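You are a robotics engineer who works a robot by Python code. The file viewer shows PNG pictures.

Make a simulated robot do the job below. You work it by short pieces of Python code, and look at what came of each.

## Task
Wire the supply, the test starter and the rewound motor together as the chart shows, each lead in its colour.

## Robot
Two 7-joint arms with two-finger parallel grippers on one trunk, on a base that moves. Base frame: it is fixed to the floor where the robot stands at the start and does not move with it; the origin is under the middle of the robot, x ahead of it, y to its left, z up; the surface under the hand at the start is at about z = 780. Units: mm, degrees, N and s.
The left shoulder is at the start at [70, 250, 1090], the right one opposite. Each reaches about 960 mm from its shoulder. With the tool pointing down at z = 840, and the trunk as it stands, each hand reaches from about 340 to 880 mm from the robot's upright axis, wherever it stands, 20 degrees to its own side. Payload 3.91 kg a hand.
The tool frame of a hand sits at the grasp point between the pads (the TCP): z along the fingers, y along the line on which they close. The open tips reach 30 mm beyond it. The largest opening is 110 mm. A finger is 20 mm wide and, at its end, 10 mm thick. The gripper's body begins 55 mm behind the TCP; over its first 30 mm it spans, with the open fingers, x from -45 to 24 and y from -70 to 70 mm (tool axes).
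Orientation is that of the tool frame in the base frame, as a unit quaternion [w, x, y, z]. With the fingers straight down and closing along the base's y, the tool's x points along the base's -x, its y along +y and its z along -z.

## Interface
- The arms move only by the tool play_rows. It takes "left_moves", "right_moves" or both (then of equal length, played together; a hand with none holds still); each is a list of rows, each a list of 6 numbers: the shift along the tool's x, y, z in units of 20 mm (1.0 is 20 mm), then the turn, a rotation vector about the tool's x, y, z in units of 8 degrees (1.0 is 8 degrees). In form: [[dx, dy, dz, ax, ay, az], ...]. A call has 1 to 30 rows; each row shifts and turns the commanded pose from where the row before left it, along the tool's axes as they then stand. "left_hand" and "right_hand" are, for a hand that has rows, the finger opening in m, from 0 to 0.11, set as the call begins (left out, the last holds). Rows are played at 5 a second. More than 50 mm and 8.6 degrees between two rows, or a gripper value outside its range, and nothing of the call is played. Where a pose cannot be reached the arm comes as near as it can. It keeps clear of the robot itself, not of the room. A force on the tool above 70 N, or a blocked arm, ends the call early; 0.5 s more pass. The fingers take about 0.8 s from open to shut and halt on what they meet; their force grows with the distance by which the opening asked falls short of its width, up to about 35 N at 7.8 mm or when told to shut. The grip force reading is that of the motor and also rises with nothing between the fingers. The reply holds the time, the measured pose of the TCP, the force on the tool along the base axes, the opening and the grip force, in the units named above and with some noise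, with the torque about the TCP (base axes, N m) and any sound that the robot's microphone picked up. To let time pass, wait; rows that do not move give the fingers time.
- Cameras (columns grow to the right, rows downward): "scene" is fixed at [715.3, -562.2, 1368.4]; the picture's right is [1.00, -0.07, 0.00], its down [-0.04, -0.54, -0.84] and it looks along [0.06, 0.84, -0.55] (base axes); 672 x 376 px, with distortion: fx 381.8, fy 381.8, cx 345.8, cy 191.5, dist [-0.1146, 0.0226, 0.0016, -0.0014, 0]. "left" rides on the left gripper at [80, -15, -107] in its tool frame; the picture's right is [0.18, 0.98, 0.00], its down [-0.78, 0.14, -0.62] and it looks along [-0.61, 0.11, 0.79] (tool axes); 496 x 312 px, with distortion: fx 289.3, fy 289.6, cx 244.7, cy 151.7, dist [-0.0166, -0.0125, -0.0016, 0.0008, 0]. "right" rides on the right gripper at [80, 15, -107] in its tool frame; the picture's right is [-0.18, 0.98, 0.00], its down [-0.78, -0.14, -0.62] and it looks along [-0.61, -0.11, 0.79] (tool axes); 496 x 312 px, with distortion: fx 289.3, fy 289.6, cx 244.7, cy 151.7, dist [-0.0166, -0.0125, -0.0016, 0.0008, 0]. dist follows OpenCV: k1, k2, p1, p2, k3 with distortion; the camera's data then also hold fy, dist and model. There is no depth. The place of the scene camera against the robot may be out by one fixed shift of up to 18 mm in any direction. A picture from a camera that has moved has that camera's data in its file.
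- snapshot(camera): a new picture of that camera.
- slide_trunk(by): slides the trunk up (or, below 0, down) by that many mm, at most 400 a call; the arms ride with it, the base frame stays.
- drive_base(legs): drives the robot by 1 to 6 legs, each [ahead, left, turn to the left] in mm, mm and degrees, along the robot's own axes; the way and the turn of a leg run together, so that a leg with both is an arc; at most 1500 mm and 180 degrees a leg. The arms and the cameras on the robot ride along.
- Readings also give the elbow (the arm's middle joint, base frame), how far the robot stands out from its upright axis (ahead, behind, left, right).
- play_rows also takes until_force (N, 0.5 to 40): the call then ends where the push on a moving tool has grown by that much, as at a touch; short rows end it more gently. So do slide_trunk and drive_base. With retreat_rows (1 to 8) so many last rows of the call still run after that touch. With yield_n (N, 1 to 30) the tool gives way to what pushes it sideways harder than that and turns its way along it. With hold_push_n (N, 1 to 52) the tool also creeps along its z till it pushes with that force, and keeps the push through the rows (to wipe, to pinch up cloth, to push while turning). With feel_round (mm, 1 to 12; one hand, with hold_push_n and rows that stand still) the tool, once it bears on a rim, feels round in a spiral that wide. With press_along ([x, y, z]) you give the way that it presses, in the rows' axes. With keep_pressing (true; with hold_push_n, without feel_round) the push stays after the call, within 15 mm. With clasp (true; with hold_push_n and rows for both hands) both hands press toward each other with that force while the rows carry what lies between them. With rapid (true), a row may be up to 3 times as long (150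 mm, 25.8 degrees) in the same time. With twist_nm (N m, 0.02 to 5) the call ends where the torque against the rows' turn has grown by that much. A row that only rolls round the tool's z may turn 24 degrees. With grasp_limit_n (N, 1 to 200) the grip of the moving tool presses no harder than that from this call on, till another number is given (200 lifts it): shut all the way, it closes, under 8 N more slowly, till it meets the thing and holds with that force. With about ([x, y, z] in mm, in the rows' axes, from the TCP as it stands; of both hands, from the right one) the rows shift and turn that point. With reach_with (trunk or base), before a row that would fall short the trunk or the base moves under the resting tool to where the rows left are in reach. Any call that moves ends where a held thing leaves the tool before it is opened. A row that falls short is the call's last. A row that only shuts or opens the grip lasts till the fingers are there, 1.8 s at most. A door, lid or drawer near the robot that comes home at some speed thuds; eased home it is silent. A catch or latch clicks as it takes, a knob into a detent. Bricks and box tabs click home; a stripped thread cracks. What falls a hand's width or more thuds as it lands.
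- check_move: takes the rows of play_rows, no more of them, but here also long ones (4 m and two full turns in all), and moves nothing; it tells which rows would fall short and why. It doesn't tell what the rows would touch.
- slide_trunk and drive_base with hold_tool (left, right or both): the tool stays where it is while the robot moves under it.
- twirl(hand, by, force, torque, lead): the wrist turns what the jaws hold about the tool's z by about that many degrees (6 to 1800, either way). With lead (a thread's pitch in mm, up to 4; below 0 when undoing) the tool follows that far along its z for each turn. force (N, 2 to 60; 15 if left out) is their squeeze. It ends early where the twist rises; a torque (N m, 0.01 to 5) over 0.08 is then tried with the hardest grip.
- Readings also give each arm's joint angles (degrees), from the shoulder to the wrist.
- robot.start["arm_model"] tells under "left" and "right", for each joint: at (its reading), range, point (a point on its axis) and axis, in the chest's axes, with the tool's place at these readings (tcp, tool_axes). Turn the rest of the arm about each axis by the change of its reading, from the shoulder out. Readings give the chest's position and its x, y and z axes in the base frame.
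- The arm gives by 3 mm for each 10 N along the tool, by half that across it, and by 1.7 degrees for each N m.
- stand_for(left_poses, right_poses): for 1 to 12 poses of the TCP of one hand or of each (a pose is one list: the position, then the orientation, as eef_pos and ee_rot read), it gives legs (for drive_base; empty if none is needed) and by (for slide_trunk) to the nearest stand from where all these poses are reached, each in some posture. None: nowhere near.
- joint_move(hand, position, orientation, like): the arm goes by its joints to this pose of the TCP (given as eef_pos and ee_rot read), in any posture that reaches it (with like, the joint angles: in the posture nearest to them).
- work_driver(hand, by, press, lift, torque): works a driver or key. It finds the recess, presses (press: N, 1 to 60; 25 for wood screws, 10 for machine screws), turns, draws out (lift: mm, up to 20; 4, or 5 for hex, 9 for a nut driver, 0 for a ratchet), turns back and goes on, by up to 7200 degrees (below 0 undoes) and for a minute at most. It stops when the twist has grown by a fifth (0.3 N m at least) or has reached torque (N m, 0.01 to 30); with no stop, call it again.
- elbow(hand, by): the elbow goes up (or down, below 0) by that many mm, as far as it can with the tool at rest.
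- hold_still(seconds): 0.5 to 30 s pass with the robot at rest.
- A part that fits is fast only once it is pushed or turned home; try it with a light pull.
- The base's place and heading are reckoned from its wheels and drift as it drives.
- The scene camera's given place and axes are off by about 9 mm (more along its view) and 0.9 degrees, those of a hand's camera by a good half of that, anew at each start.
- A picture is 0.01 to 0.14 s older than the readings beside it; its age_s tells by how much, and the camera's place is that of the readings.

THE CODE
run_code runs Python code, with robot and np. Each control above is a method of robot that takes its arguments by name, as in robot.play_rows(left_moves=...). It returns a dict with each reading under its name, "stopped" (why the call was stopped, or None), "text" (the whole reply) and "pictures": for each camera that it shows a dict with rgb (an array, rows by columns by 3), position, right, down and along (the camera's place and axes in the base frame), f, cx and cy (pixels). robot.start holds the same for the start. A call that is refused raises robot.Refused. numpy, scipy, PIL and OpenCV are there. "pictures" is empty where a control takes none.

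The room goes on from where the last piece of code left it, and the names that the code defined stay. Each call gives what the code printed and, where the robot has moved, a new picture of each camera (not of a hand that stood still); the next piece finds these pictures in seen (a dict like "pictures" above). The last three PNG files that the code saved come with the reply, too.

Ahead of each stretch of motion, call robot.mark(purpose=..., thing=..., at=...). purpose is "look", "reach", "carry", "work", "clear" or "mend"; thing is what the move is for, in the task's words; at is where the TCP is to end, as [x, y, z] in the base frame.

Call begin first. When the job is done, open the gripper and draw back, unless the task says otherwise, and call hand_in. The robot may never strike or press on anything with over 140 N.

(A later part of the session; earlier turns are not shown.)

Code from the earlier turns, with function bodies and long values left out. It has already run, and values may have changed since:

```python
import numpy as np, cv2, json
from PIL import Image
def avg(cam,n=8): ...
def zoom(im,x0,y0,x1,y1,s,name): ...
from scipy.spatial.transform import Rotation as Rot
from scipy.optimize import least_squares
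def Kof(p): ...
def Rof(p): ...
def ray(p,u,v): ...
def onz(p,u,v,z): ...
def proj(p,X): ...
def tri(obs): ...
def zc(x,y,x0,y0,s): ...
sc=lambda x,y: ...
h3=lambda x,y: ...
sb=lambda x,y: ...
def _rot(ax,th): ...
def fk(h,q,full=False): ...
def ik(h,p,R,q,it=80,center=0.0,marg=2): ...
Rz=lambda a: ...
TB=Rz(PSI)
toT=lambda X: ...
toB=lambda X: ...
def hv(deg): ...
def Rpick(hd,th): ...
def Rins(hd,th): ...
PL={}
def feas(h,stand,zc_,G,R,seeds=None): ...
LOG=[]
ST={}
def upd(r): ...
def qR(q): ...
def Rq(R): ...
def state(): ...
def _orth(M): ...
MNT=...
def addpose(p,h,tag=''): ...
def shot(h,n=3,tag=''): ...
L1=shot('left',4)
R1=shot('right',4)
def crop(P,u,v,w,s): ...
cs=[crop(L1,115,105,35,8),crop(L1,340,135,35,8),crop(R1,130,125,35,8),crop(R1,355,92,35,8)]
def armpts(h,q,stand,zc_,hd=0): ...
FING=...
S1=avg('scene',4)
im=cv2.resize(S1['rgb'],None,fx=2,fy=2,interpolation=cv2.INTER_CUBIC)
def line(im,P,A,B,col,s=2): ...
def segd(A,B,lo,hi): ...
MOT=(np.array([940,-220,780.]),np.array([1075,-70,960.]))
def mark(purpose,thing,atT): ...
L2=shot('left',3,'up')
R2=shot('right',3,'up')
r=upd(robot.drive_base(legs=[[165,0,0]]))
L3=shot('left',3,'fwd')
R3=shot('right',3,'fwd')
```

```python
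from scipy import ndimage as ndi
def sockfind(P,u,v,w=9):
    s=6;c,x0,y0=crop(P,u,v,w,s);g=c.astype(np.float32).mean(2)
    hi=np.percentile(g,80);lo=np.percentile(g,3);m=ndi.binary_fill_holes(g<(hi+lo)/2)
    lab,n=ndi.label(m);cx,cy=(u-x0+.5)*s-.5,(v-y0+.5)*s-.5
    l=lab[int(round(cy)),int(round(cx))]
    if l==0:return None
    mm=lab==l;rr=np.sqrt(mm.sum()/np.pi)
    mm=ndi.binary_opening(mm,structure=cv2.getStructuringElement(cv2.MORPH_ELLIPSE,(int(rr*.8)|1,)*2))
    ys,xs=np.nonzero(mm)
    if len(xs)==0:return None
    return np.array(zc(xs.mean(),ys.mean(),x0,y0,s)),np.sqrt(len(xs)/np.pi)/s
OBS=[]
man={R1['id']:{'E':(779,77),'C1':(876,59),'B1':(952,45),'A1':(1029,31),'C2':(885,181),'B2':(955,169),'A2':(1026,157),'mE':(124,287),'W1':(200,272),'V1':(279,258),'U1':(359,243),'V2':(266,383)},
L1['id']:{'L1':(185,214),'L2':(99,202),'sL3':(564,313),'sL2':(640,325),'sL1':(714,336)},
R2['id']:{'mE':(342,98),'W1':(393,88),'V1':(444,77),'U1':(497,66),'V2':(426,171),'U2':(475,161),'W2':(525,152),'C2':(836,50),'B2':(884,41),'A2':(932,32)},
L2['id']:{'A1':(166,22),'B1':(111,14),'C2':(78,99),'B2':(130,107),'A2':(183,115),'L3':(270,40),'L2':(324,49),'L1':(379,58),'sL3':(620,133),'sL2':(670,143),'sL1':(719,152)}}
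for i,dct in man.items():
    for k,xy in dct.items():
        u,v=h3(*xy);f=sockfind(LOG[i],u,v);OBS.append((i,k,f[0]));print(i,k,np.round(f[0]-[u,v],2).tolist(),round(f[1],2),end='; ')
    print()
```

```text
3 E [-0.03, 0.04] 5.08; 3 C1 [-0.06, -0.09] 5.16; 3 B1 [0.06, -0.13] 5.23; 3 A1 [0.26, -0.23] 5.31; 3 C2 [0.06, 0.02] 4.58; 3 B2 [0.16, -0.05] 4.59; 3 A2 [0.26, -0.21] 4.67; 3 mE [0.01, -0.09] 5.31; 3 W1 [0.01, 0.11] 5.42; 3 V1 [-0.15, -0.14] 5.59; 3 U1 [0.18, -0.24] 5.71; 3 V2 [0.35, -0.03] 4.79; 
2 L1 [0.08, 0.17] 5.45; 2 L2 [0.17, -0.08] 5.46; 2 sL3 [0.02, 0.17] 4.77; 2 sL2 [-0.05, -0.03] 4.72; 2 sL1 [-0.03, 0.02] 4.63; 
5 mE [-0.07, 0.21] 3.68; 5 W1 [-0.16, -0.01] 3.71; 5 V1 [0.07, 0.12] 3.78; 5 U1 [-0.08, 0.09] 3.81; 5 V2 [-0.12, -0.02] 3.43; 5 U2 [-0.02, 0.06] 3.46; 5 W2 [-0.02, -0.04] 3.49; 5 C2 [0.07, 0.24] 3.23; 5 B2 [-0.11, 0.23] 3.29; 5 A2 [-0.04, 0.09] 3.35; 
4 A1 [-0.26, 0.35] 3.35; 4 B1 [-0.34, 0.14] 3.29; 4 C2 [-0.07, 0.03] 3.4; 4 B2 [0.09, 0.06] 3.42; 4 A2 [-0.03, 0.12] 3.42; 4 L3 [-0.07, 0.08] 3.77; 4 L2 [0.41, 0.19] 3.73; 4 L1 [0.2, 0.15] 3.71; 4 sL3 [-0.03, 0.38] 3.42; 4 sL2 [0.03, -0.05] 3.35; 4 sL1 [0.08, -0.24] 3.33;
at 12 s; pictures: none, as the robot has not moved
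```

```python
for p in LOG: p['ep']={'start':0,'':1,'up':1,'fwd':2}[p['tag']]
EP=2
PRI={}  # name:(init,sigma)
for h in('left','right'):
    for i in range(3):PRI[f'{h}t{i}']=(0,4.);PRI[f'{h}r{i}']=(0,.45)
for b,(p_,q_,z_) in dict(st=(978,146,850),mo=(978,-130,955),su=(1003,499,850)).items():
    PRI[b+'p']=(p_,50);PRI[b+'q']=(q_,50);PRI[b+'z']=(z_,30);PRI[b+'a']=(0,2.)
PRI.update(s=(34,2),stE=(44,5),stR=(56,5),stL=(130,8),moR=(52,5),moE=(34,2))
def sockpos(k,X):
    s=X['s']
    b,dp,dq={'A1':('st',0,s),'B1':('st',0,0),'C1':('st',0,-s),'E':('st',0,-s-X['stE']),'A2':('st',X['stR'],s),'B2':('st',X['stR'],0),'C2':('st',X['stR'],-s),
    'L1':('st',0,X['stL']+s),'L2':('st',0,X['stL']),'L3':('st',0,X['stL']-s),'sL1':('su',0,s),'sL2':('su',0,0),'sL3':('su',0,-s),
    'U1':('mo',0,s),'V1':('mo',0,0),'W1':('mo',0,-s),'mE':('mo',0,-s-X['moE']),'W2':('mo',X['moR'],s),'U2':('mo',X['moR'],0),'V2':('mo',X['moR'],-s)}[k]
    a=np.radians(X[b+'a']);return np.array([X[b+'p']+dp*np.cos(a)-dq*np.sin(a),X[b+'q']+dp*np.sin(a)+dq*np.cos(a),X[b+'z']])
SOCKS=['A1','B1','C1','E','A2','B2','C2','L1','L2','L3','sL1','sL2','sL3','U1','V1','W1','mE','W2','U2','V2']
def mount(h,X):
    t,M=MNT[h];return t+np.array([X[f'{h}t{i}'] for i in range(3)]),Rot.from_rotvec(np.radians([X[f'{h}r{i}'] for i in range(3)])).as_matrix()@M
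def cam(P,X=None,own=True):
    """calibrated camera in the table frame of the current stand"""
    X=X or CAL;t,M=mount(P['h'],X);R=TB.T@P['tR'];o=toT(P['tp']);i=P['id']
    if own and f'p{i}t0' in X:
        o=o+np.array([X[f'p{i}t{j}'] for j in range(3)]);R=Rot.from_rotvec(np.radians([X[f'p{i}r{j}'] for j in range(3)])).as_matrix()@R
    o=o+R@t;R=R@M;e=P['ep']
    if e!=EP and f'e{e}p' in X:
        Q=Rz(np.radians(X[f'e{e}a']));c=np.array([1000,100,0.]);o=Q@(o-c)+c+np.array([X[f'e{e}p'],X[f'e{e}q'],0]);R=Q@R
    C=dict(P);C['position']=o;C['right'],C['down'],C['along']=R.T;return C
def toolcam(h,X=None):
    t,M=mount(h,X or CAL);C=dict(LOG[0]);C['position']=t;C['right'],C['down'],C['along']=M.T;return C
def fproj(C,Xs):
    c=(np.atleast_2d(Xs)-C['position'])@Rof(C);x=c[:,0]/c[:,2];y=c[:,1]/c[:,2];k1,k2,p1,p2,_=C['dist'];r2=x*x+y*y;f=1+k1*r2+k2*r2*r2
    return np.c_[C['f']*(x*f+2*p1*x*y+p2*(r2+2*x*x))+C['cx'],C['fy']*(y*f+p1*(r2+2*y*y)+2*p2*x*y)+C['cy']]
FREE={} # free points name:(init,sigma3)
EXTRA=[]
CAL={}
def bundle(verbose=True,pt=.3,pr=.05):
    global CAL
    pri=dict(PRI);ids=sorted({o[0] for o in OBS})
    for i in ids:
        for j in range(3):pri[f'p{i}t{j}']=(0,pt);pri[f'p{i}r{j}']=(0,pr)
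        e=LOG[i]['ep']
        if e!=EP: pri[f'e{e}p']=(0,6);pri[f'e{e}q']=(0,6);pri[f'e{e}a']=(0,.5)
    for k,(x0,sg) in FREE.items():
        for j in range(3):pri[f'{k}_{j}']=(x0[j],sg[j])
    names=list(pri);mu=np.array([pri[n][0] for n in names],float);sg=np.array([pri[n][1] for n in names],float)
    by={i:[o for o in OBS if o[0]==i] for i in ids}
    def parts(x):
        X=dict(zip(names,x));out={}
        pts={k:sockpos(k,X) for k in SOCKS};pts.update({k:np.array([X[f'{k}_{j}'] for j in range(3)]) for k in FREE})
        for i in ids:
            out[i]=fproj(cam(LOG[i],X),np.array([pts[o[1]] for o in by[i]]))-np.array([o[2] for o in by[i]])
        for h in FING: out[h]=fproj(toolcam(h,X),np.array([f[0] for f in FING[h]],float))-np.array([f[1] for f in FING[h]])
        return out,X
    def res(x):
        out,X=parts(x);r=[(x-mu)/sg]
        for i in ids:r.append((out[i]/np.array([[o[3] if len(o)>3 else .2] for o in by[i]])).ravel())
        for h in FING:r.append(out[h].ravel()/.5)
        for f in EXTRA:r.append(np.atleast_1d(f(X)))
        return np.concatenate(r)
    x0=np.array([CAL.get(n,m) for n,m in zip(names,mu)])
    s=least_squares(res,x0,x_scale=sg,loss='soft_l1',f_scale=2.5,max_nfev=15);out,X=parts(s.x);CAL=X
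    sd=dict(zip(names,np.sqrt(np.diag(np.linalg.inv(s.jac.T@s.jac)))));CAL['_sd']=sd
    if verbose:
        print({n:(round(float(X[n]),2),round(float(sd[n]),2)) for n in names if n in PRI or n[0]=='e'})
        print({k:round(float(np.sqrt((v**2).mean())),2) for k,v in out.items()})
    return out
EP=1
out=bundle()
```

```text
{'leftt0': (1.47, 0.85), 'leftr0': (-0.27, 0.12), 'leftt1': (3.93, 1.32), 'leftr1': (0.17, 0.14), 'leftt2': (-0.25, 1.39), 'leftr2': (0.01, 0.16), 'rightt0': (-3.92, 0.55), 'rightr0': (0.01, 0.13), 'rightt1': (1.91, 0.52), 'rightr1': (-0.48, 0.13), 'rightt2': (-0.96, 0.74), 'rightr2': (-0.06, 0.16), 'stp': (983.79, 0.98), 'stq': (148.92, 0.87), 'stz': (847.97, 1.69), 'sta': (-0.3, 0.16), 'mop': (980.4, 1.07), 'moq': (-126.86, 0.94), 'moz': (958.7, 1.39), 'moa': (-0.34, 0.2), 'sup': (1009.42, 1.48), 'suq': (503.81, 1.04), 'suz': (841.25, 2.18), 'sua': (-0.1, 0.33), 's': (33.85, 0.11), 'stE': (44.17, 0.4), 'stR': (56.3, 0.29), 'stL': (132.36, 0.38), 'moR': (52.04, 0.25), 'moE': (33.84, 0.32)}
{2: 0.11, 3: 0.3, 4: 0.17, 5: 0.33, 'left': 4.46, 'right': 1.39}
at 12 s; pictures: none, as the robot has not moved
```

```python
print(np.round(out['left'],1).tolist(),np.round(out['right'],1).tolist())
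for h in FING:
    def f(x,sig=.3):
        X={f'{h}t{i}':x[i] for i in range(3)};X.update({f'{h}r{i}':x[3+i] for i in range(3)})
        return np.r_[(fproj(toolcam(h,X),np.array([f[0] for f in FING[h]],float))-np.array([f[1] for f in FING[h]])).ravel()/sig,x[:3]/5,x[3:]/.5]
    s=least_squares(f,np.zeros(6));print(h,np.round(s.x,2).tolist(),np.round(s.fun[:8]*.3,2).tolist())
F0=FING;FING={};CAL={};out=bundle();FING=F0
```

```text
[[7.8, -1.0], [7.3, 0.0], [4.5, -1.6], [4.5, 0.5]] [[2.3, 1.1], [2.1, 1.4], [-0.8, -1.2], [-0.8, 0.1]]
left [4.33, 6.15, 3.5, -0.58, -1.13, -0.14] [-0.05, -0.51, 0.29, 0.5, -0.09, -0.87, -0.14, 0.98]
right [-3.77, 1.87, 1.32, 0.23, -0.95, -0.61] [0.16, -0.28, 0.05, 0.43, 0.19, -0.78, -0.41, 0.74]
{'leftt0': (1.66, 3.17), 'leftr0': (-0.35, 0.14), 'leftt1': (-0.37, 3.02), 'leftr1': (0.13, 0.15), 'leftt2': (0.08, 2.96), 'leftr2': (0.11, 0.3), 'rightt0': (-1.57, 3.16), 'rightr0': (0.22, 0.14), 'rightt1': (0.39, 3.01), 'rightr1': (-0.74, 0.14), 'rightt2': (-0.3, 2.96), 'rightr2': (-0.03, 0.3), 'stp': (982.49, 3.14), 'stq': (145.85, 3.1), 'stz': (847.93, 3.11), 'sta': (-0.52, 0.3), 'mop': (980.54, 3.65), 'moq': (-131.43, 3.16), 'moz': (956.65, 3.17), 'moa': (-0.69, 0.32), 'sup': (1010.12, 3.32), 'suq': (499.71, 3.09), 'suz': (839.65, 3.35), 'sua': (-0.4, 0.42), 's': (33.96, 0.11), 'stE': (44.06, 0.39), 'stR': (56.98, 0.25), 'stL': (131.9, 0.45), 'moR': (52.82, 0.24), 'moE': (33.81, 0.3)}
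{2: 0.11, 3: 0.08, 4: 0.04, 5: 0.07}
at 12 s; pictures: none, as the robot has not moved
```

```python
PRI.update(fw=(10,.7),fz=(30,.7),fo=(0,.7))
def bundle(verbose=True,pt=.2,pr=.03):
    global CAL
    pri=dict(PRI);ids=sorted({o[0] for o in OBS})
    for i in ids:
        for j in range(3):pri[f'p{i}t{j}']=(0,pt);pri[f'p{i}r{j}']=(0,pr)
        e=LOG[i]['ep']
        if e!=EP: pri[f'e{e}p']=(0,6);pri[f'e{e}q']=(0,6);pri[f'e{e}a']=(0,.5)
    for k,(x0,sg) in FREE.items():
        for j in range(3):pri[f'{k}_{j}']=(x0[j],sg[j])
    names=list(pri);mu=np.array([pri[n][0] for n in names],float);sg=np.array([pri[n][1] for n in names],float)
    by={i:[o for o in OBS if o[0]==i] for i in ids}
    def parts(x):
        X=dict(zip(names,x));out={}
        pts={k:sockpos(k,X) for k in SOCKS};pts.update({k:np.array([X[f'{k}_{j}'] for j in range(3)]) for k in FREE})
        for i in ids:
            out[i]=fproj(cam(LOG[i],X),np.array([pts[o[1]] for o in by[i]]))-np.array([o[2] for o in by[i]])
        for h in FING:
            F=np.array([[np.sign(f[0][0])*X['fw'],f[0][1]+np.sign(f[0][1])*X['fo'],X['fz']] for f in FING[h]])
            out[h]=fproj(toolcam(h,X),F)-np.array([f[1] for f in FING[h]])
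        return out,X
    def res(x):
        out,X=parts(x);r=[(x-mu)/sg]
        for i in ids:r.append((out[i]/np.array([[o[3] if len(o)>3 else .2] for o in by[i]])).ravel())
        for h in FING:r.append(out[h].ravel()/.4)
        for f in EXTRA:r.append(np.atleast_1d(f(X)))
        return np.concatenate(r)
    x0=np.array([CAL.get(n,m) for n,m in zip(names,mu)])
    s=least_squares(res,x0,x_scale=sg,method='lm');out,X=parts(s.x);CAL=X
    sd=dict(zip(names,np.sqrt(np.diag(np.linalg.inv(s.jac.T@s.jac)))));CAL['_sd']=sd
    if verbose:
        print(' '.join(f'{n}={X[n]:.2f}±{sd[n]:.2f}' for n in names if n in PRI or n[0]=='e'))
        print({k:round(float(np.sqrt((v**2).mean())),2) for k,v in out.items()})
    return out
out=bundle();print(np.round(out['left'],1).tolist(),np.round(out['right'],1).tolist())
c1,c2,l1,l2=cam(R1),cam(R2),cam(L1),cam(L2)
print('B3a',tri([(c1,*h3(753,393)),(c2,*h3(747,234)),(l2,*h3(58,251))]))
print('B3b',tri([(c1,*h3(760,436)),(c2,*h3(752,271)),(l2,*h3(68,291))]))
print('sup corner',tri([(l1,*h3(806,198)),(l2,*h3(783,63))]),'seam end',tri([(l1,*h3(1113,205)),(l2,*h3(991,70))]))
for C,pts in [(c1,[(600,515),(905,473)]),(c2,[(450,375),(860,308)]),(l2,[(865,453),(724,438)]),(cam(R3),[(250,262),(850,152)])]:
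    print([onz(C,*h3(*x),780) for x in pts])
T=toolcam('right')
def onplane(C,u,v,ax,val):
    o,d=ray(C,u,v);return o+d*(val-o[ax])/d[ax]
for nm,uv,x in [('plate corner',(435,163),24),('plate end',(478,226),24),('plateL',(30,213),24),('green R',(490,245),30),('green R',(490,245),24),('screw',(414,192),24),('screwL',(44,234),24)]:print(nm,onplane(T,*uv,0,x))
zoom(R3['rgb'],0,130,496,312,3,'a.png');zoom(L3['rgb'],0,130,496,312,3,'b.png')
```

```text
leftt0=2.56±0.87 leftr0=-0.17±0.08 leftt1=7.38±0.33 leftr1=0.02±0.09 leftt2=0.19±1.48 leftr2=0.03±0.09 rightt0=-3.46±0.80 rightr0=0.14±0.09 rightt1=1.97±0.39 rightr1=-0.75±0.09 rightt2=-0.49±1.49 rightr2=-0.52±0.10 stp=984.55±1.04 stq=149.66±0.62 stz=846.10±1.82 sta=-0.26±0.10 mop=984.59±1.03 moq=-128.84±0.74 moz=955.51±1.76 moa=-0.09±0.15 sup=1011.30±1.28 suq=506.23±0.50 suz=837.48±2.07 sua=-0.35±0.30 s=34.14±0.09 stE=44.38±0.34 stR=57.21±0.21 stL=132.92±0.28 moR=52.90±0.22 moE=33.89±0.29 fw=9.69±0.13 fz=30.00±0.68 fo=0.67±0.56
{2: 0.12, 3: 0.07, 4: 0.11, 5: 0.06, 'left': 0.35, 'right': 0.31}
[[0.1, -0.1], [0.2, -0.2], [-0.3, -0.4], [0.4, 0.7]] [[0.3, 0.5], [-0.4, 0.0], [0.1, -0.3], [-0.3, -0.2]]
B3a (array([1193.8,   24. ,  786.7]), [np.float64(0.6954089636632315), np.float64(0.21177380615836366), np.float64(0.8973571114688467)])
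B3b (array([1229.5,   22.6,  787.7]), [np.float64(0.5226650357777546), np.float64(0.33431866362465285), np.float64(0.6127212374176639)])
sup corner (array([961.1, 576.6, 782.7]), [np.float64(0.029370114435001142), np.float64(0.029370114434874587)]) seam end (array([940.7, 723.7, 781.7]), [np.float64(0.6373972769744117), np.float64(0.637397276974489)])
[array([1288.2, -109.1,  780. ]), array([1287.9,  119.8,  780. ])]
[array([1290.7, -297.1,  780. ]), array([1289.9,  116.1,  780. ])]
[array([1290.2,  723. ,  780. ]), array([1294.7,  587.8,  780. ])]
[array([1289.2, -437.1,  780. ]), array([1290.2,  118.3,  780. ])]
plate corner [ 24.   54.4 -55.4]
plate end [ 24.   53.6 -73.8]
plateL [ 24.  -53.5 -55.9]
green R [ 30.   49.2 -81.4]
green R [ 24.   53.3 -78. ]
screw [ 24.   46.  -63.5]
screwL [ 24.  -44.3 -63.9]
at 12 s; pictures: a.png, b.png
```

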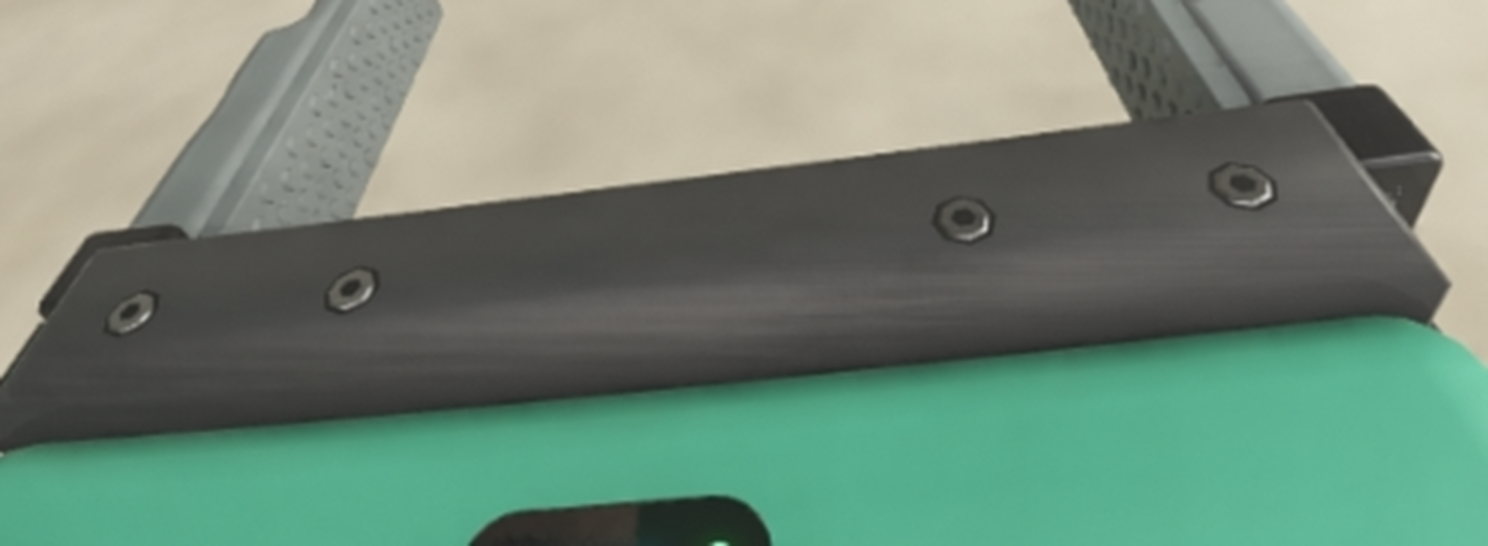

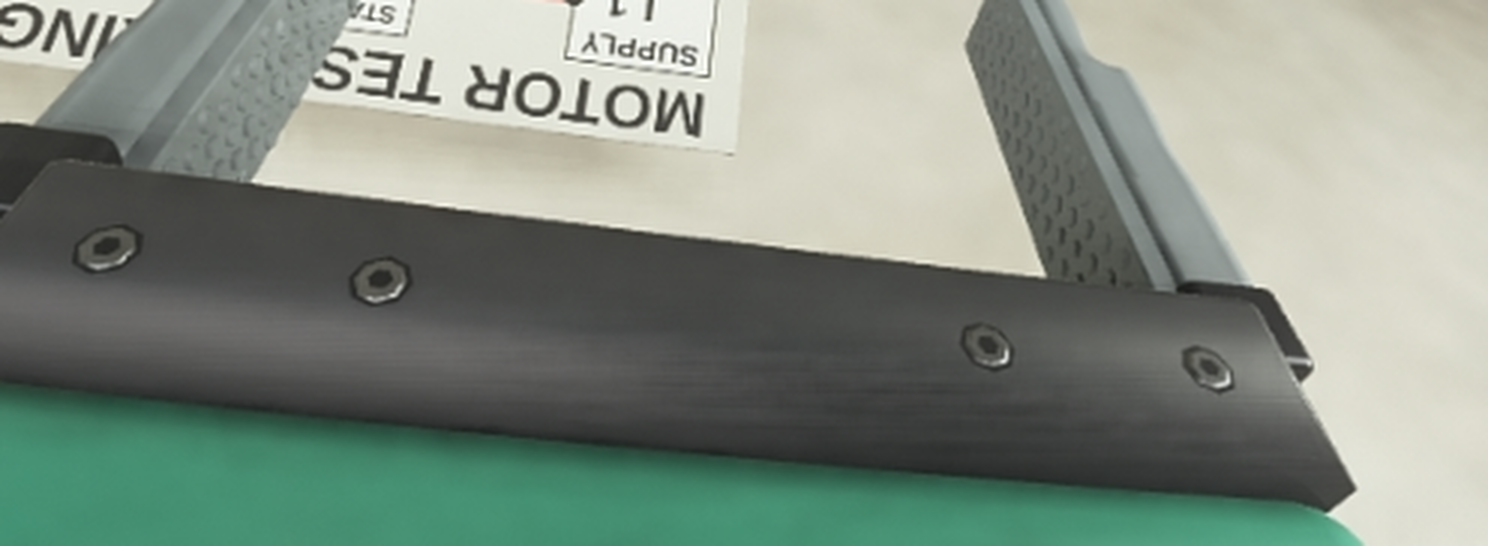

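```python
from scipy.interpolate import CubicSpline, PchipInterpolator
RD=np.diag([-1.,1,-1])
def Ro(yaw,phi,roll=0):
    # phi>0: fingers lean ahead (along yaw); roll: about the heading
    return Rz(np.radians(yaw))@_rot([1,0,0],np.radians(roll))@_rot([0,1,0],-np.radians(phi))@RD
def angles(R):
    M=R@RD.T; y,r,p=Rot.from_matrix(M).as_euler('ZXY',degrees=True); return y,-p,r
assert np.allclose(Ro(-92,-40),Rpick(88,40)) and np.allclose(Ro(10,50),Rins(10,40))
def pose(h):
    p=robot.snapshot(camera=h)['pictures'][h];t,M=MNT[h];tR=_orth(Rof(p))@M.T
    return toT(np.array(p['position'])-tR@t),TB.T@tR
GP={'left':np.array([-5.8,0,25.8]),'right':np.array([-5.8,0,25.8])}  # control point in the tool frame
YAW={'left':0.,'right':0.}
def here(h):
    p,R=pose(h);y,ph,ro=angles(R);y=y+360*np.round((YAW[h]-y)/360);YAW[h]=y
    return np.r_[p+R@GP[h],y,ph,ro]
def topose(h,w):
    R=Ro(*w[3:6]);return w[:3]-R@GP[h],R
def plan(h,wps,v=42,w=7.6,start=None,ease=2.5):
    W=np.array([here(h) if start is None else start]+[np.r_[x,np.zeros(6-len(x))] for x in wps],float)
    d=np.maximum(np.linalg.norm(np.diff(W[:,:3],axis=0),axis=1)/v,np.linalg.norm(np.diff(W[:,3:],axis=0),axis=1)/w)+1e-3
    s=np.r_[0,np.cumsum(d)];f=PchipInterpolator(s,W);ss=np.linspace(0,s[-1],400);D=f(ss);PP=[topose(h,x) for x in D]
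    c=np.array([max(np.linalg.norm(b[0]-a[0])/v,np.degrees(np.arccos(np.clip((np.trace(a[1].T@b[1])-1)/2,-1,1)))/w) for a,b in zip(PP[:-1],PP[1:])])+1e-9
    c=np.r_[0,np.cumsum(c)];n=1
    while True:
        k=np.arange(n)+.5;sp=np.minimum(1,np.minimum(k/ease+.15,(n-k)/ease+.05))
        if sp.sum()>=c[-1]:break
        n+=1
    u=np.r_[0,np.cumsum(sp)]/sp.sum()*c[-1];D=f(np.interp(u,c,ss));PP=[topose(h,x) for x in D]
    rows=[[float(x) for x in np.r_[a[1].T@(b[0]-a[0])/20,np.degrees(Rot.from_matrix(a[1].T@b[1]).as_rotvec())/8]] for a,b in zip(PP[:-1],PP[1:])]
    return rows,D
def chestT():
    A=np.array(ST['chest axes']).T;return toT(ST['chest position']),TB.T@_orth(A)
def armT(h,q):
    o,A=chestT();x,R,P,_=fk(h,q,True);return P@A.T+o
OBST={'motor':([950,-222,780],[1082,-68,957]),'motorbody':([935,-262,780],[1092,-18,925]),'starter':([949,44,780],[1088,346,848]),'supply':([960,436,780],[1066,577,840]),'block':([1108,122,780],[1290,585,862]),'wall':([1290,-2000,0],[1500,2000,2000]),'table':([580,-437,740],[1290,724,780]),
 'chart1':([1108,135,860],[1290,570,930]),'chart2':([1145,135,930],[1290,570,1000]),'chart3':([1185,135,1000],[1290,570,1110])}
HP=np.array([(x,y,z) for x in(-45,24) for y in(-56,0,56) for z in(-55,-85)]+[(x,y,z) for x in(-50,35) for y in(-56,0,56) for z in(-110,)]+[(80+a,b,-107+c) for a in(-20,22) for b in(-38,38) for c in(-28,18)]+[(50*np.cos(a),50*np.sin(a),z) for a in np.arange(0,6.28,.785) for z in(-140,-190,-235)],float)
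def clear(h,D,q=None):
    best={}
    for w in D:
        p,R=topose(h,w);X=HP@R.T+p
        for k,(lo,hi) in OBST.items():
            d=np.linalg.norm(np.maximum(0,np.maximum(np.array(lo)-X,X-np.array(hi))),axis=1).min();best[k]=min(best.get(k,1e9),d)
    return {k:int(v) for k,v in best.items() if v<45}
def follow(h,D):
    q=np.array(ST[h+'_joint angles']);o,A=chestT();worst=0;fa=1e9
    for w in D:
        p,R=topose(h,w);q,e=ik(h,A.T@(p-o),A.T@R,q,it=25);worst=max(worst,e);P=armT(h,q)
        fa=min(fa,segd(P[3],P[5],*map(np.array,OBST['motor'])))
    return q.round(0).tolist(),round(worst,1),'forearm-motor',int(fa)
def check(h,rows):
    out=[]
    if len(rows)<=30: return robot.check_move(**{h+'_moves':rows})['text']
    return 'long'
def play(h,rows,hand=None,**kw):
    n=int(np.ceil(len(rows)/30));m=int(np.ceil(len(rows)/n))
    for i in range(0,len(rows),m):
        a={h+'_moves':rows[i:i+m]}
        if hand is not None:a[h+'_hand']=hand/1000
        r=upd(robot.play_rows(**a,**kw))
        if r['stopped']:break
    return r
def rep(h,r=None):
    if r is not None:
        ex=[l for l in r['text'].split('\n') if not l.startswith(('left_','right_','trunk','robot x','stands','chest','time_s','stops so'))]
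        if ex:print('  ',ex)
    print(h,'at',here(h),'F',(np.array(ST[h+'_ft_force'])@TB).round(1),'open',ST[h+'_opening'],'grip',ST[h+'_grasp_force'],'q',np.round(ST[h+'_joint angles']).astype(int).tolist(),'elb',toT(ST[h+'_elbow']).round(0),'t',ST['time_s'])
def gp(th,ha=6.): return np.array([-10+ha*np.sin(np.radians(th)),0,30-ha*np.cos(np.radians(th))])
EP=2
c3=cam(R3)
for k,a,b in [('B3a',(697,63),(757,55)),('B3b',(708,110),(764,102))]:
    A=onz(c3,*h3(*a),787);B=onz(c3,*h3(*b),787);d=B-A;print(k,A,B,np.degrees(np.arctan2(d[1],d[0])))
GP['right']=gp(40)
rows,D=plan('right',[[1150,15,1100,-55,-20],[1190,10,900,-92,-40]])
print(len(rows),clear('right',D),follow('right',D),check('right',rows))
rows2,D2=plan('right',[[1193,20,787,-92,-40]],start=D[-1]);print(clear('right',D2),follow('right',np.r_[D,D2]),check('right',rows+rows2))
```

```text
B3a [1195.5    6.6  787. ] [1198.3   54.1  787. ] 86.60067820084308
B3b [1232.4    7.9  787. ] [1234.5   53.7  787. ] 87.36566744626299
16 {'motorbody': 40, 'wall': 37} ([58.0, 25.0, -73.0, 62.0, 101.0, -59.0, 112.0], np.float64(0.2), 'forearm-motor', 134) every row is in reach
{'motorbody': 39, 'wall': 42, 'table': 43} ([53.0, 15.0, -71.0, 40.0, 104.0, -56.0, 95.0], np.float64(0.2), 'forearm-motor', 44) every row is in reach
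at 12 s; pictures: scene
```

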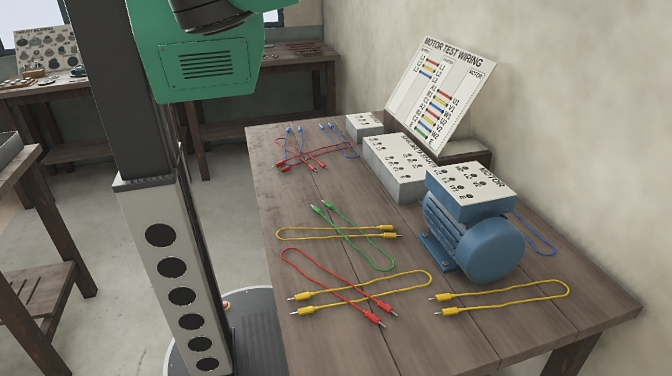

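```python
GP['right']=gp(38)
rows,D=plan('right',[[1150,15,1100,-55,-20],[1194,15,890,-93,-38]])
mark('reach','blue lead',topose('right',D[-1])[0])
r=play('right',rows,hand=27);rep('right',r)
def snap(h,tag='',n=3):
    P=shot(h,n,tag);P['ep']=EP;return P
A=snap('right');zoom(A['rgb'],0,0,496,240,3,'a.png')
print(armT('right',ST['right_joint angles'])[[3,5]],toT(ST['chest position']))
```

```text
["right joints allow a turn about the tool's z of: [60.0, -280.0]"]
right at [1193.3   14.1  890.6  -92.9  -38.1    0.3] F [ 0.1 -0.8  0.1] open 26.5 grip 0.0 q [62, 25, -81, 62, 105, -54, 113] elb [ 884. -309. 1168.] t 16.5
[[ 883.9 -312.5 1166. ]
 [1179.9 -114.7 1063.2]] [ 495.6   96.3 1341.3]
at 17 s; pictures: scene, right, a.png
```

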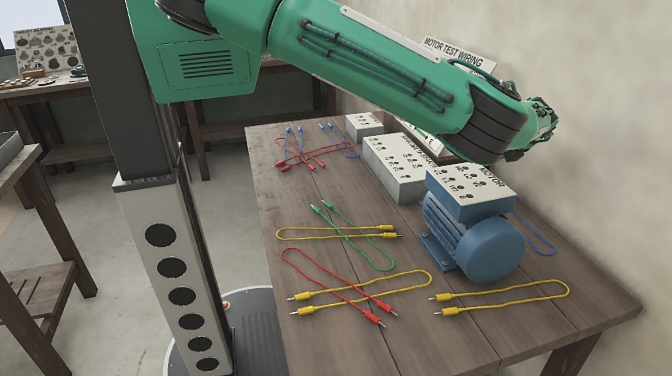

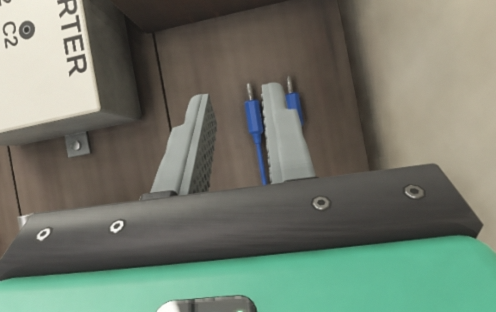

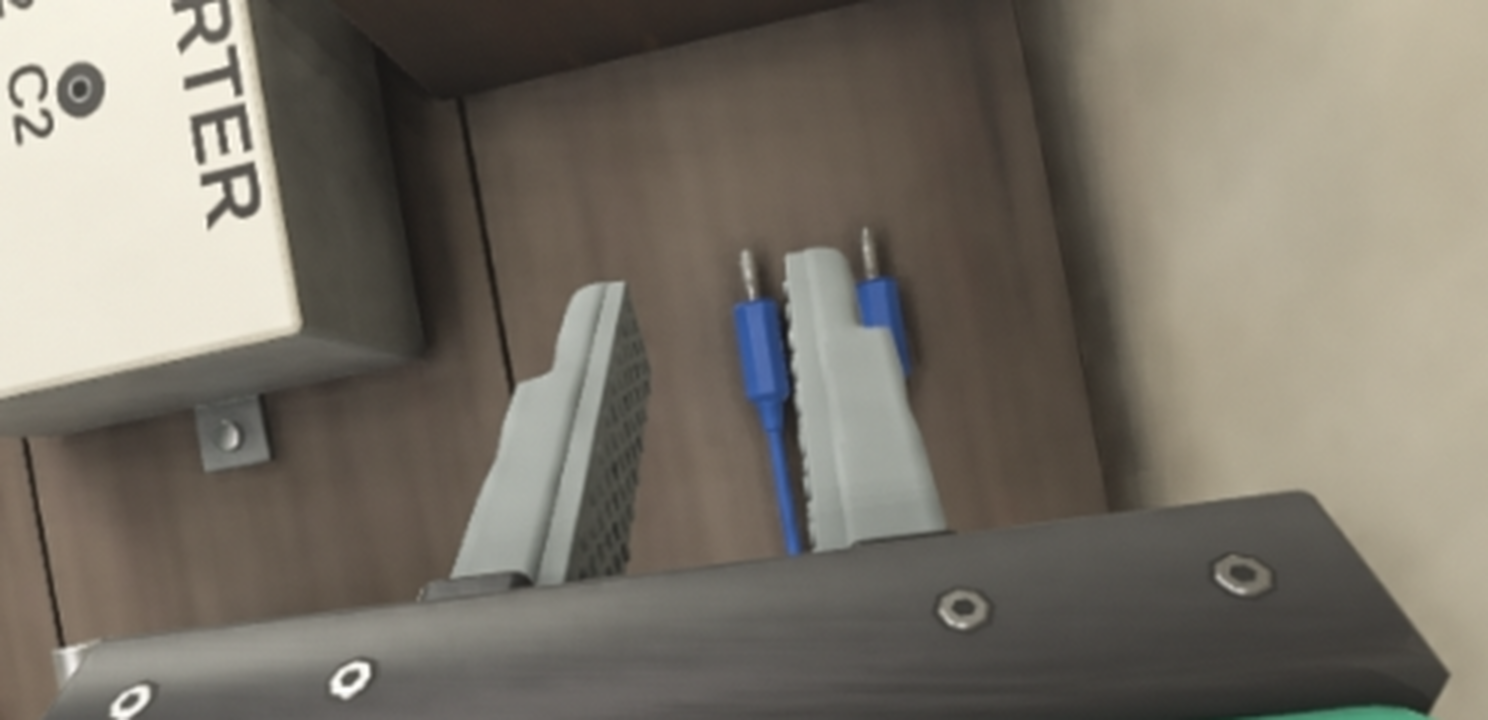

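```python
zoom(A['rgb'],185,68,315,168,9,'a.png')
f=sockfind(A,*h3(81,89),w=14);print(f)
C=cam(A);print(fproj(C,sockpos('C2',CAL)))
for nm,xy in dict(tip=(746,249),sh=(754,301),shl=(734,306),shr=(775,299),back=(768,401),bl=(748,401),br=(789,396),rel=(775,432),tipb=(866,228),shb=(875,279)).items():print(nm,onz(C,*h3(*xy),787))
print([onz(C,*h3(*x),780) for x in[(1012,5),(1106,505)]])
```

```text
(array([26.4, 29.5]), np.float64(8.532557912095248))
[[28. 33.]]
tip [1196.8   56.6  787. ]
sh [1196.3   40.9  787. ]
shl [1190.2   40.7  787. ]
shr [1202.6   40.3  787. ]
back [1195.    10.9  787. ]
bl [1189.1   12.   787. ]
br [1201.4   11.2  787. ]
rel [1195.3    1.4  787. ]
tipb [1232.6   55.4  787. ]
shb [1232.5   40.2  787. ]
[array([1287.5,  113.2,  780. ]), array([1287.6,  -38. ,  780. ])]
at 17 s; pictures: a.png
```

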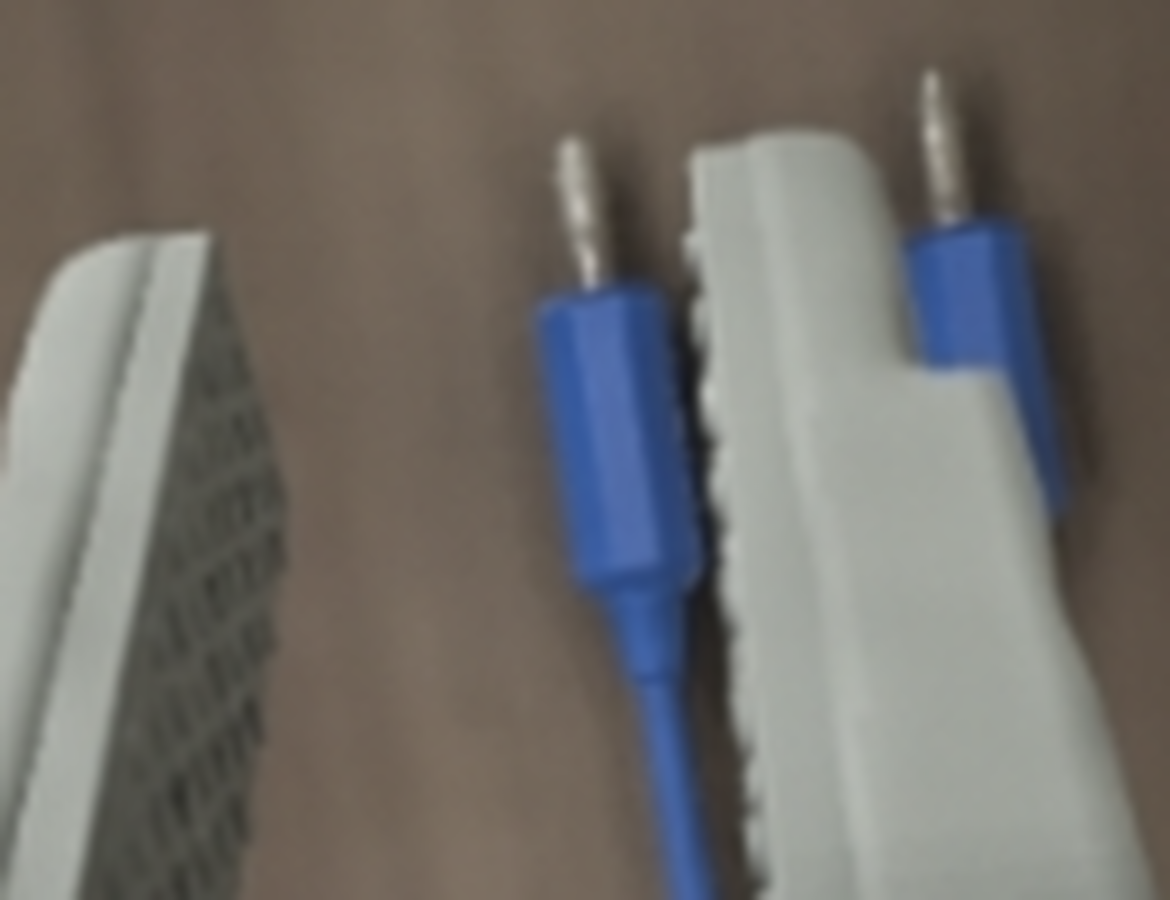

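```python
OBS.append((A['id'],'C2',f[0]))
za=lambda x,y: zc(x,y,185,68,9)
FING['right']+= [((10,-13.3,30),za(211,233)),((-10,-13.3,30),za(289,500)),((10,13.3,30),za(693,150))]
FREE['B3a']=([1195,25,786.5],[30,30,10])
for P,uv in [(A,za(620,437)),(R1,h3(753,393)),(R2,h3(747,234)),(L2,h3(58,251)),(R3,h3(716,60))]:OBS.append((P['id'],'B3a',np.array(uv),.45))
out=bundle();print(np.round(out['right'],1).tolist(),[CAL[f'B3a_{j}'] for j in range(3)])
C=cam(A);zz=CAL['B3a_2']
tip=onz(C,*za(570,137),zz);sh=onz(C,*za(597,295),zz);bk=onz(C,*za(640,585),zz);cb=onz(C,*za(690,895),zz-4);print(tip,sh,bk,cb,np.degrees(np.arctan2(*(tip-bk)[[1,0]])))
o,Ac=chestT();p,R=topose('right',np.array([1196,21,786.5,-92,-38,0]))
for j3,j1 in [(-81,62),(-100,70),(-115,76)]:
    p0,R0_=pose('right');q,e=ik('right',Ac.T@(p0-o),Ac.T@R0_,[j1,25,j3,62,105-(j3+81),-50,110]);P=armT('right',q);print(q.round(0),P[3])
    q,e=ik('right',Ac.T@(p-o),Ac.T@R,q);P=armT('right',q);print('   ',q.round(0),e,P[3],segd(P[3],P[5],*map(np.array,OBST['motor'])))
```

```text
leftt0=2.89±0.38 leftr0=-0.17±0.08 leftt1=7.26±0.30 leftr1=0.02±0.09 leftt2=-0.89±0.80 leftr2=-0.02±0.08 rightt0=-3.16±0.36 rightr0=-0.04±0.07 rightt1=1.44±0.26 rightr1=-0.77±0.07 rightt2=-1.62±0.82 rightr2=-0.60±0.09 stp=985.57±0.84 stq=150.63±0.83 stz=848.53±1.00 sta=-0.05±0.23 mop=986.80±1.42 moq=-127.83±0.90 moz=956.38±1.21 moa=0.10±0.26 sup=1011.21±1.90 suq=506.37±0.99 suz=839.35±1.52 sua=-0.15±0.36 s=34.07±0.08 stE=44.32±0.33 stR=57.08±0.19 stL=132.71±0.27 moR=52.87±0.22 moE=33.77±0.29 fw=9.70±0.08 fz=29.49±0.65 fo=0.88±0.16 e1p=1.64±1.04 e1q=0.03±0.90 e1a=0.15±0.21
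{2: 0.1, 3: 0.09, 4: 0.16, 5: 0.07, 7: 0.52, 8: 0.13, 'left': 0.36, 'right': 0.34}
[[0.3, 0.5], [-0.4, -0.1], [0.2, -0.4], [-0.3, -0.4], [0.1, -0.4], [-0.2, 0.5], [-0.1, 0.4]] [np.float64(1195.9678120771075), np.float64(25.60057184770738), np.float64(787.9411310140154)]
[1196.7   56.   787.9] [1196.5   40.1  787.9] [1195.4   11.   787.9] [1194.4  -20.5  783.9] 88.31310696285357
[ 63.  24. -82.  60. 106. -54. 113.] [ 888.1 -307.2 1169.3]
    [ 56.  14. -80.  39. 109. -54.  96.] 0.002032174284606288 [ 884.3 -237.3 1120.8] 53.504165033440884
[ 71.  24. -99.  60. 122. -47. 108.] [ 907.2 -306.9 1213.2]
    [ 61.  14. -95.  39. 126. -49.  93.] 0.00204749263596921 [ 899.1 -238.7 1145.4] 61.239033355206764
[  77.   23. -112.   60.  136.  -42.  103.] [ 920.4 -298.5 1244.5]
    [  64.   13. -107.   39.  139.  -46.   89.] 0.001964621961379658 [ 909.7 -234.8 1163.6] 66.61757836469795
at 17 s; pictures: none, as the robot has not moved
```

```python
hd=88.3;G=sh-21*hv(hd);print(G)
mark('reach','blue lead',topose('right',np.r_[G,hd-180,-38,0])[0])
r=upd(robot.elbow(hand='right',by=45));rep('right',r)
rows,D=plan('right',[[G[0],G[1],800,hd-180,-38]],v=30)
r=play('right',rows);rep('right',r)
B=snap('right');zoom(B['rgb'],0,0,496,240,3,'a.png')
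P=armT('right',ST['right_joint angles']);print(segd(P[3],P[5],*map(np.array,OBST['motor'])))
```

```text
[1195.8   19.1  787.9]
right at [1193.6   14.   890.6  -92.9  -38.1    0.4] F [-1.4 -0.1 -0.3] open 26.5 grip 0.0 q [70, 25, -99, 62, 121, -46, 109] elb [ 906. -310. 1212.] t 17.4
   ["right joints allow a turn about the tool's z of: [80.0, -270.0]"]
right at [1193.7   19.6  799.6  -91.6  -38.2   -0.1] F [-1.1  0.4  0.1] open 26.5 grip 0.0 q [62, 17, -96, 44, 124, -48, 95] elb [ 899. -256. 1152.] t 19.1
70.45002238688991
at 19 s; pictures: scene, right, a.png
```

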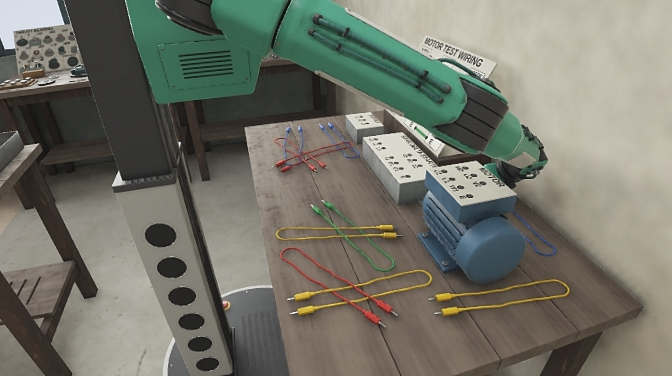

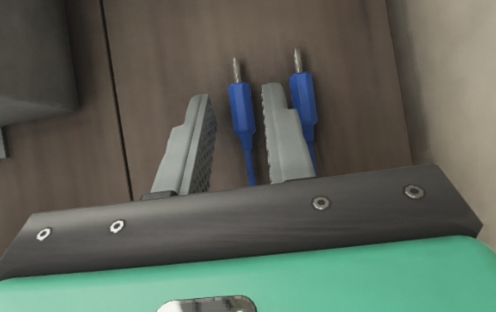

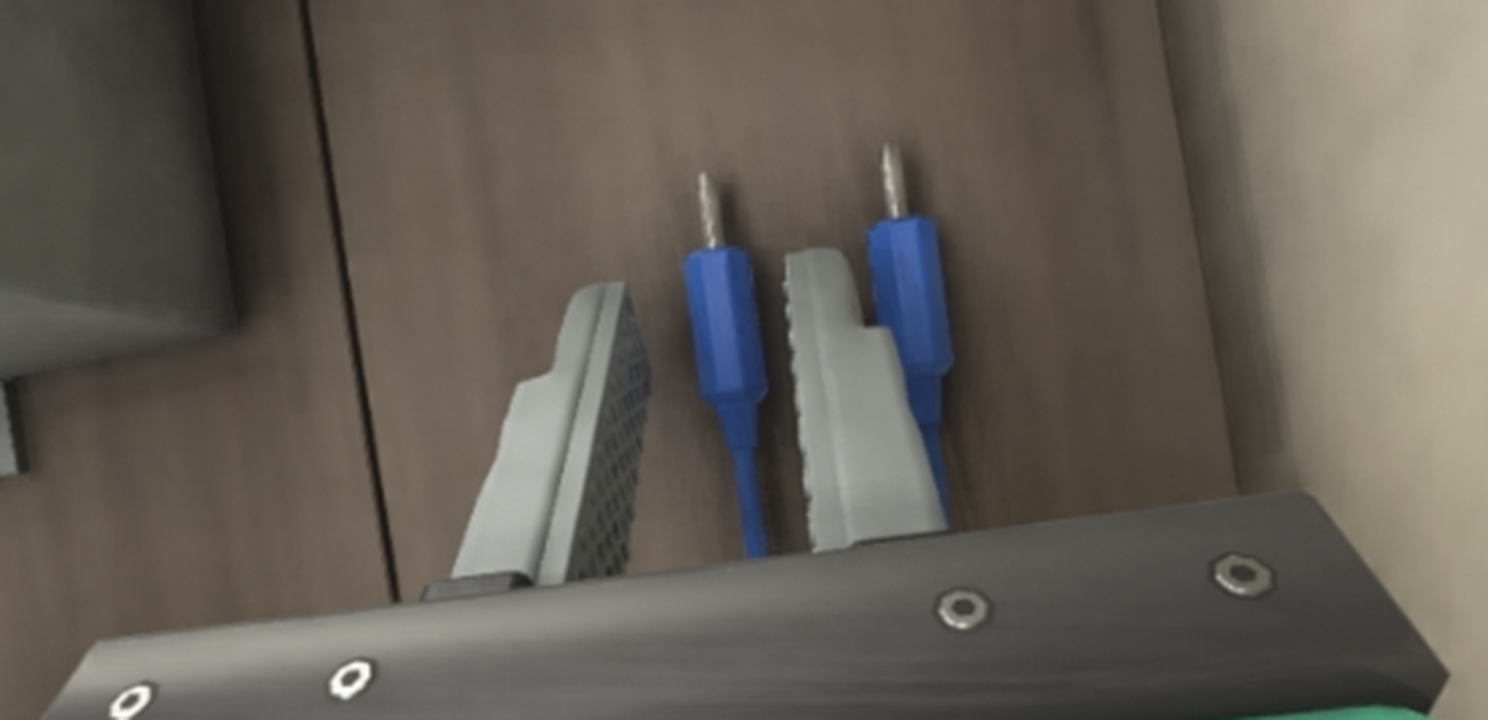

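```python
C=cam(B)
for nm,xy in dict(tip=(704,172),sh=(716,254),back=(733,398),tipb=(888,141),shb=(901,223),bkb=(919,371)).items():print(nm,onz(C,*h3(*xy),787.5))
print(tri([(cam(A),*za(570,137)),(C,*h3(704,172))]),np.linalg.norm(onz(C,*h3(704,172),787.5)-onz(C,*h3(888,141),787.5)),np.linalg.norm(onz(cam(A),*za(570,137),787.5)-onz(cam(A),*za(932,70),787.5)))
print('reading',toT(ST['right_eef_pos']),'cam-derived',pose('right')[0])
sh=onz(C,*h3(716,254),787.5);G=sh-21*hv(hd)
def lin(h,w,n,start=None):
    a=here(h) if start is None else start;w=np.r_[w,np.zeros(6-len(w))];D=np.linspace(a,w,n+1);PP=[topose(h,x) for x in D]
    return [[float(x) for x in np.r_[a[1].T@(b[0]-a[0])/20,np.degrees(Rot.from_matrix(a[1].T@b[1]).as_rotvec())/8]] for a,b in zip(PP[:-1],PP[1:])],D
rows,D=lin('right',[G[0],G[1],791,hd-180,-38],2)
rows2,D=lin('right',[G[0],G[1],784,hd-180,-38],7,start=D[-1])
r=play('right',rows+rows2,until_force=3);rep('right',r)
B=snap('right');zoom(B['rgb'],165,40,335,190,6,'a.png')
```

```text
tip [1195.2   57.3  787.5]
sh [1194.9   41.1  787.5]
back [1193.6   12.9  787.5]
tipb [1230.9   56.2  787.5]
shb [1230.8   40.3  787.5]
bkb [1229.6   11.9  787.5]
(array([1196.9,   52.3,  803.1]), [np.float64(0.46437509775021985), np.float64(0.4643750977501464)]) 35.795958422592605 36.208865394201226
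reading [1194.5    9.7  823.8] cam-derived [1193.5    8.9  823.4]
   ["right joints allow a turn about the tool's z of: [80.0, -270.0]", "stopped in row 9 (right hand): the force on the tool changed by as much as was asked; the commanded pose now lies on the row's line, as far along as the tool got"]
right at [1194.1   22.1  786.3  -91.6  -37.7   -0.3] F [-0.4  0.6  0.5] open 26.5 grip 0.1 q [61, 15, -95, 41, 124, -49, 94] elb [ 897. -243. 1144.] t 21.6
at 22 s; pictures: scene, right, a.png
```

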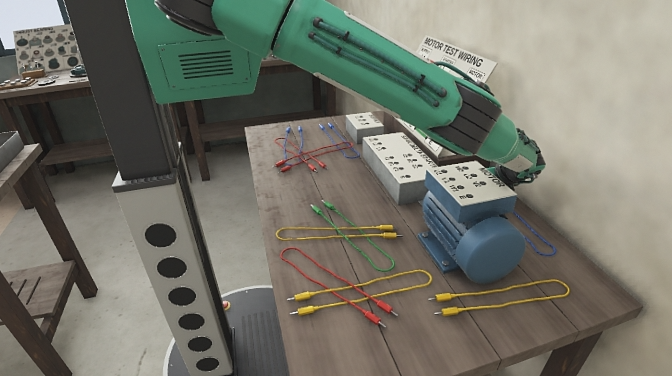

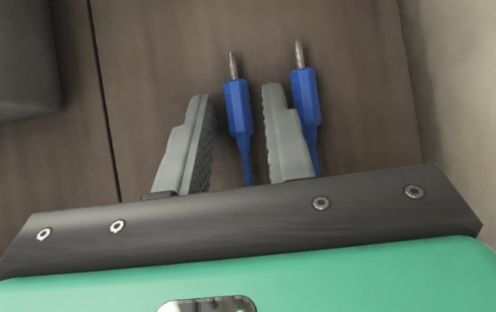

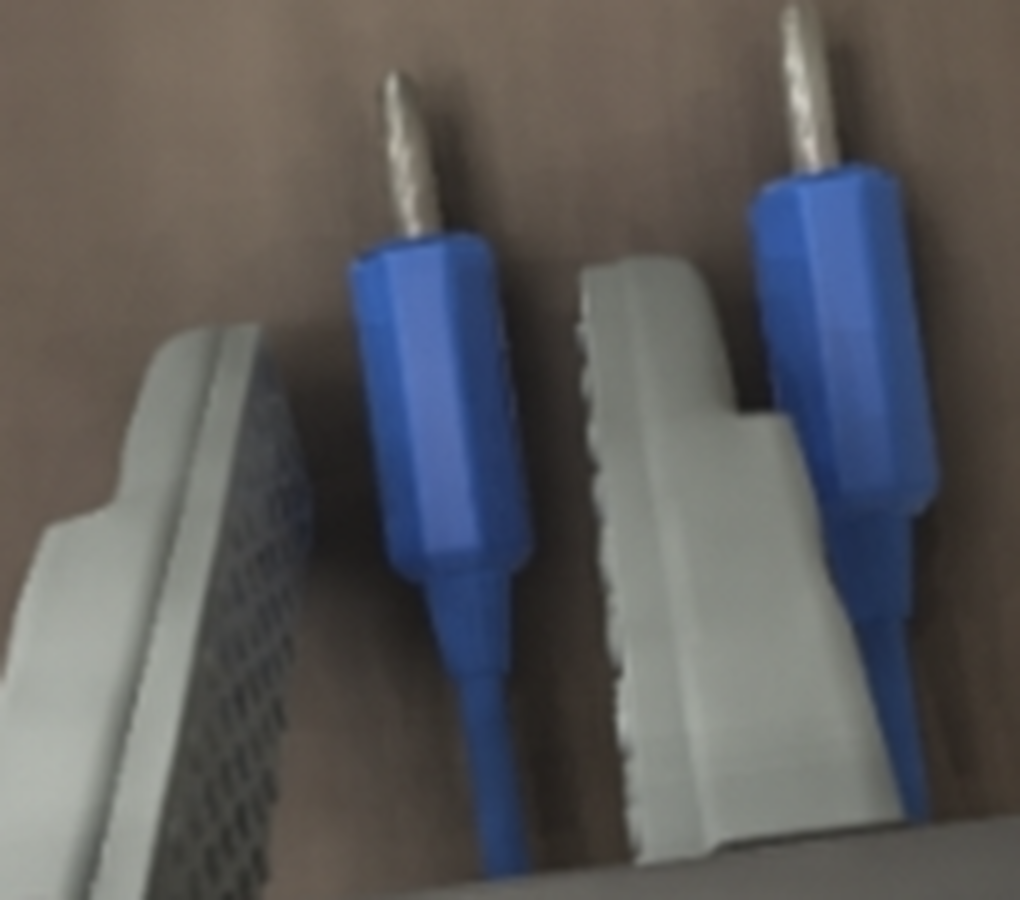

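```python
w0=here('right')
rows,D=lin('right',w0+[0,0,0.6,0,0,0],1)
r=play('right',rows+[[0]*6]*3,hand=0);rep('right',r)
B2=snap('right');zoom(B2['rgb'],165,40,335,190,6,'a.png')
w0=here('right');S=sockpos('C2',CAL);print(S)
wps=[w0+[-4,0,50,0,0,0],[1160,30,930,-75,-22,0],[1085,80,975,-30,22,0],[S[0],S[1],S[2]+37+45,0,52,0]]
rows,D=plan('right',wps,v=35)
print(len(rows),clear('right',D),follow('right',D),check('right',rows))
```

```text
["right joints allow a turn about the tool's z of: [80.0, -270.0]"]
right at [1194.3   22.1  786.6  -91.6  -37.6   -0.4] F [-0.5 -0.4  0. ] open 11.1 grip 35.6 q [61, 15, -95, 41, 124, -49, 94] elb [ 899. -241. 1143.] t 22.8
[1042.6  116.5  848.5]
21 {'motorbody': 38, 'wall': 39, 'chart3': 32} ([95.0, -9.0, -144.0, 105.0, 31.0, -74.0, 147.0], np.float64(0.0), 'forearm-motor', 62) every row is in reach
at 23 s; pictures: scene, right, a.png
```

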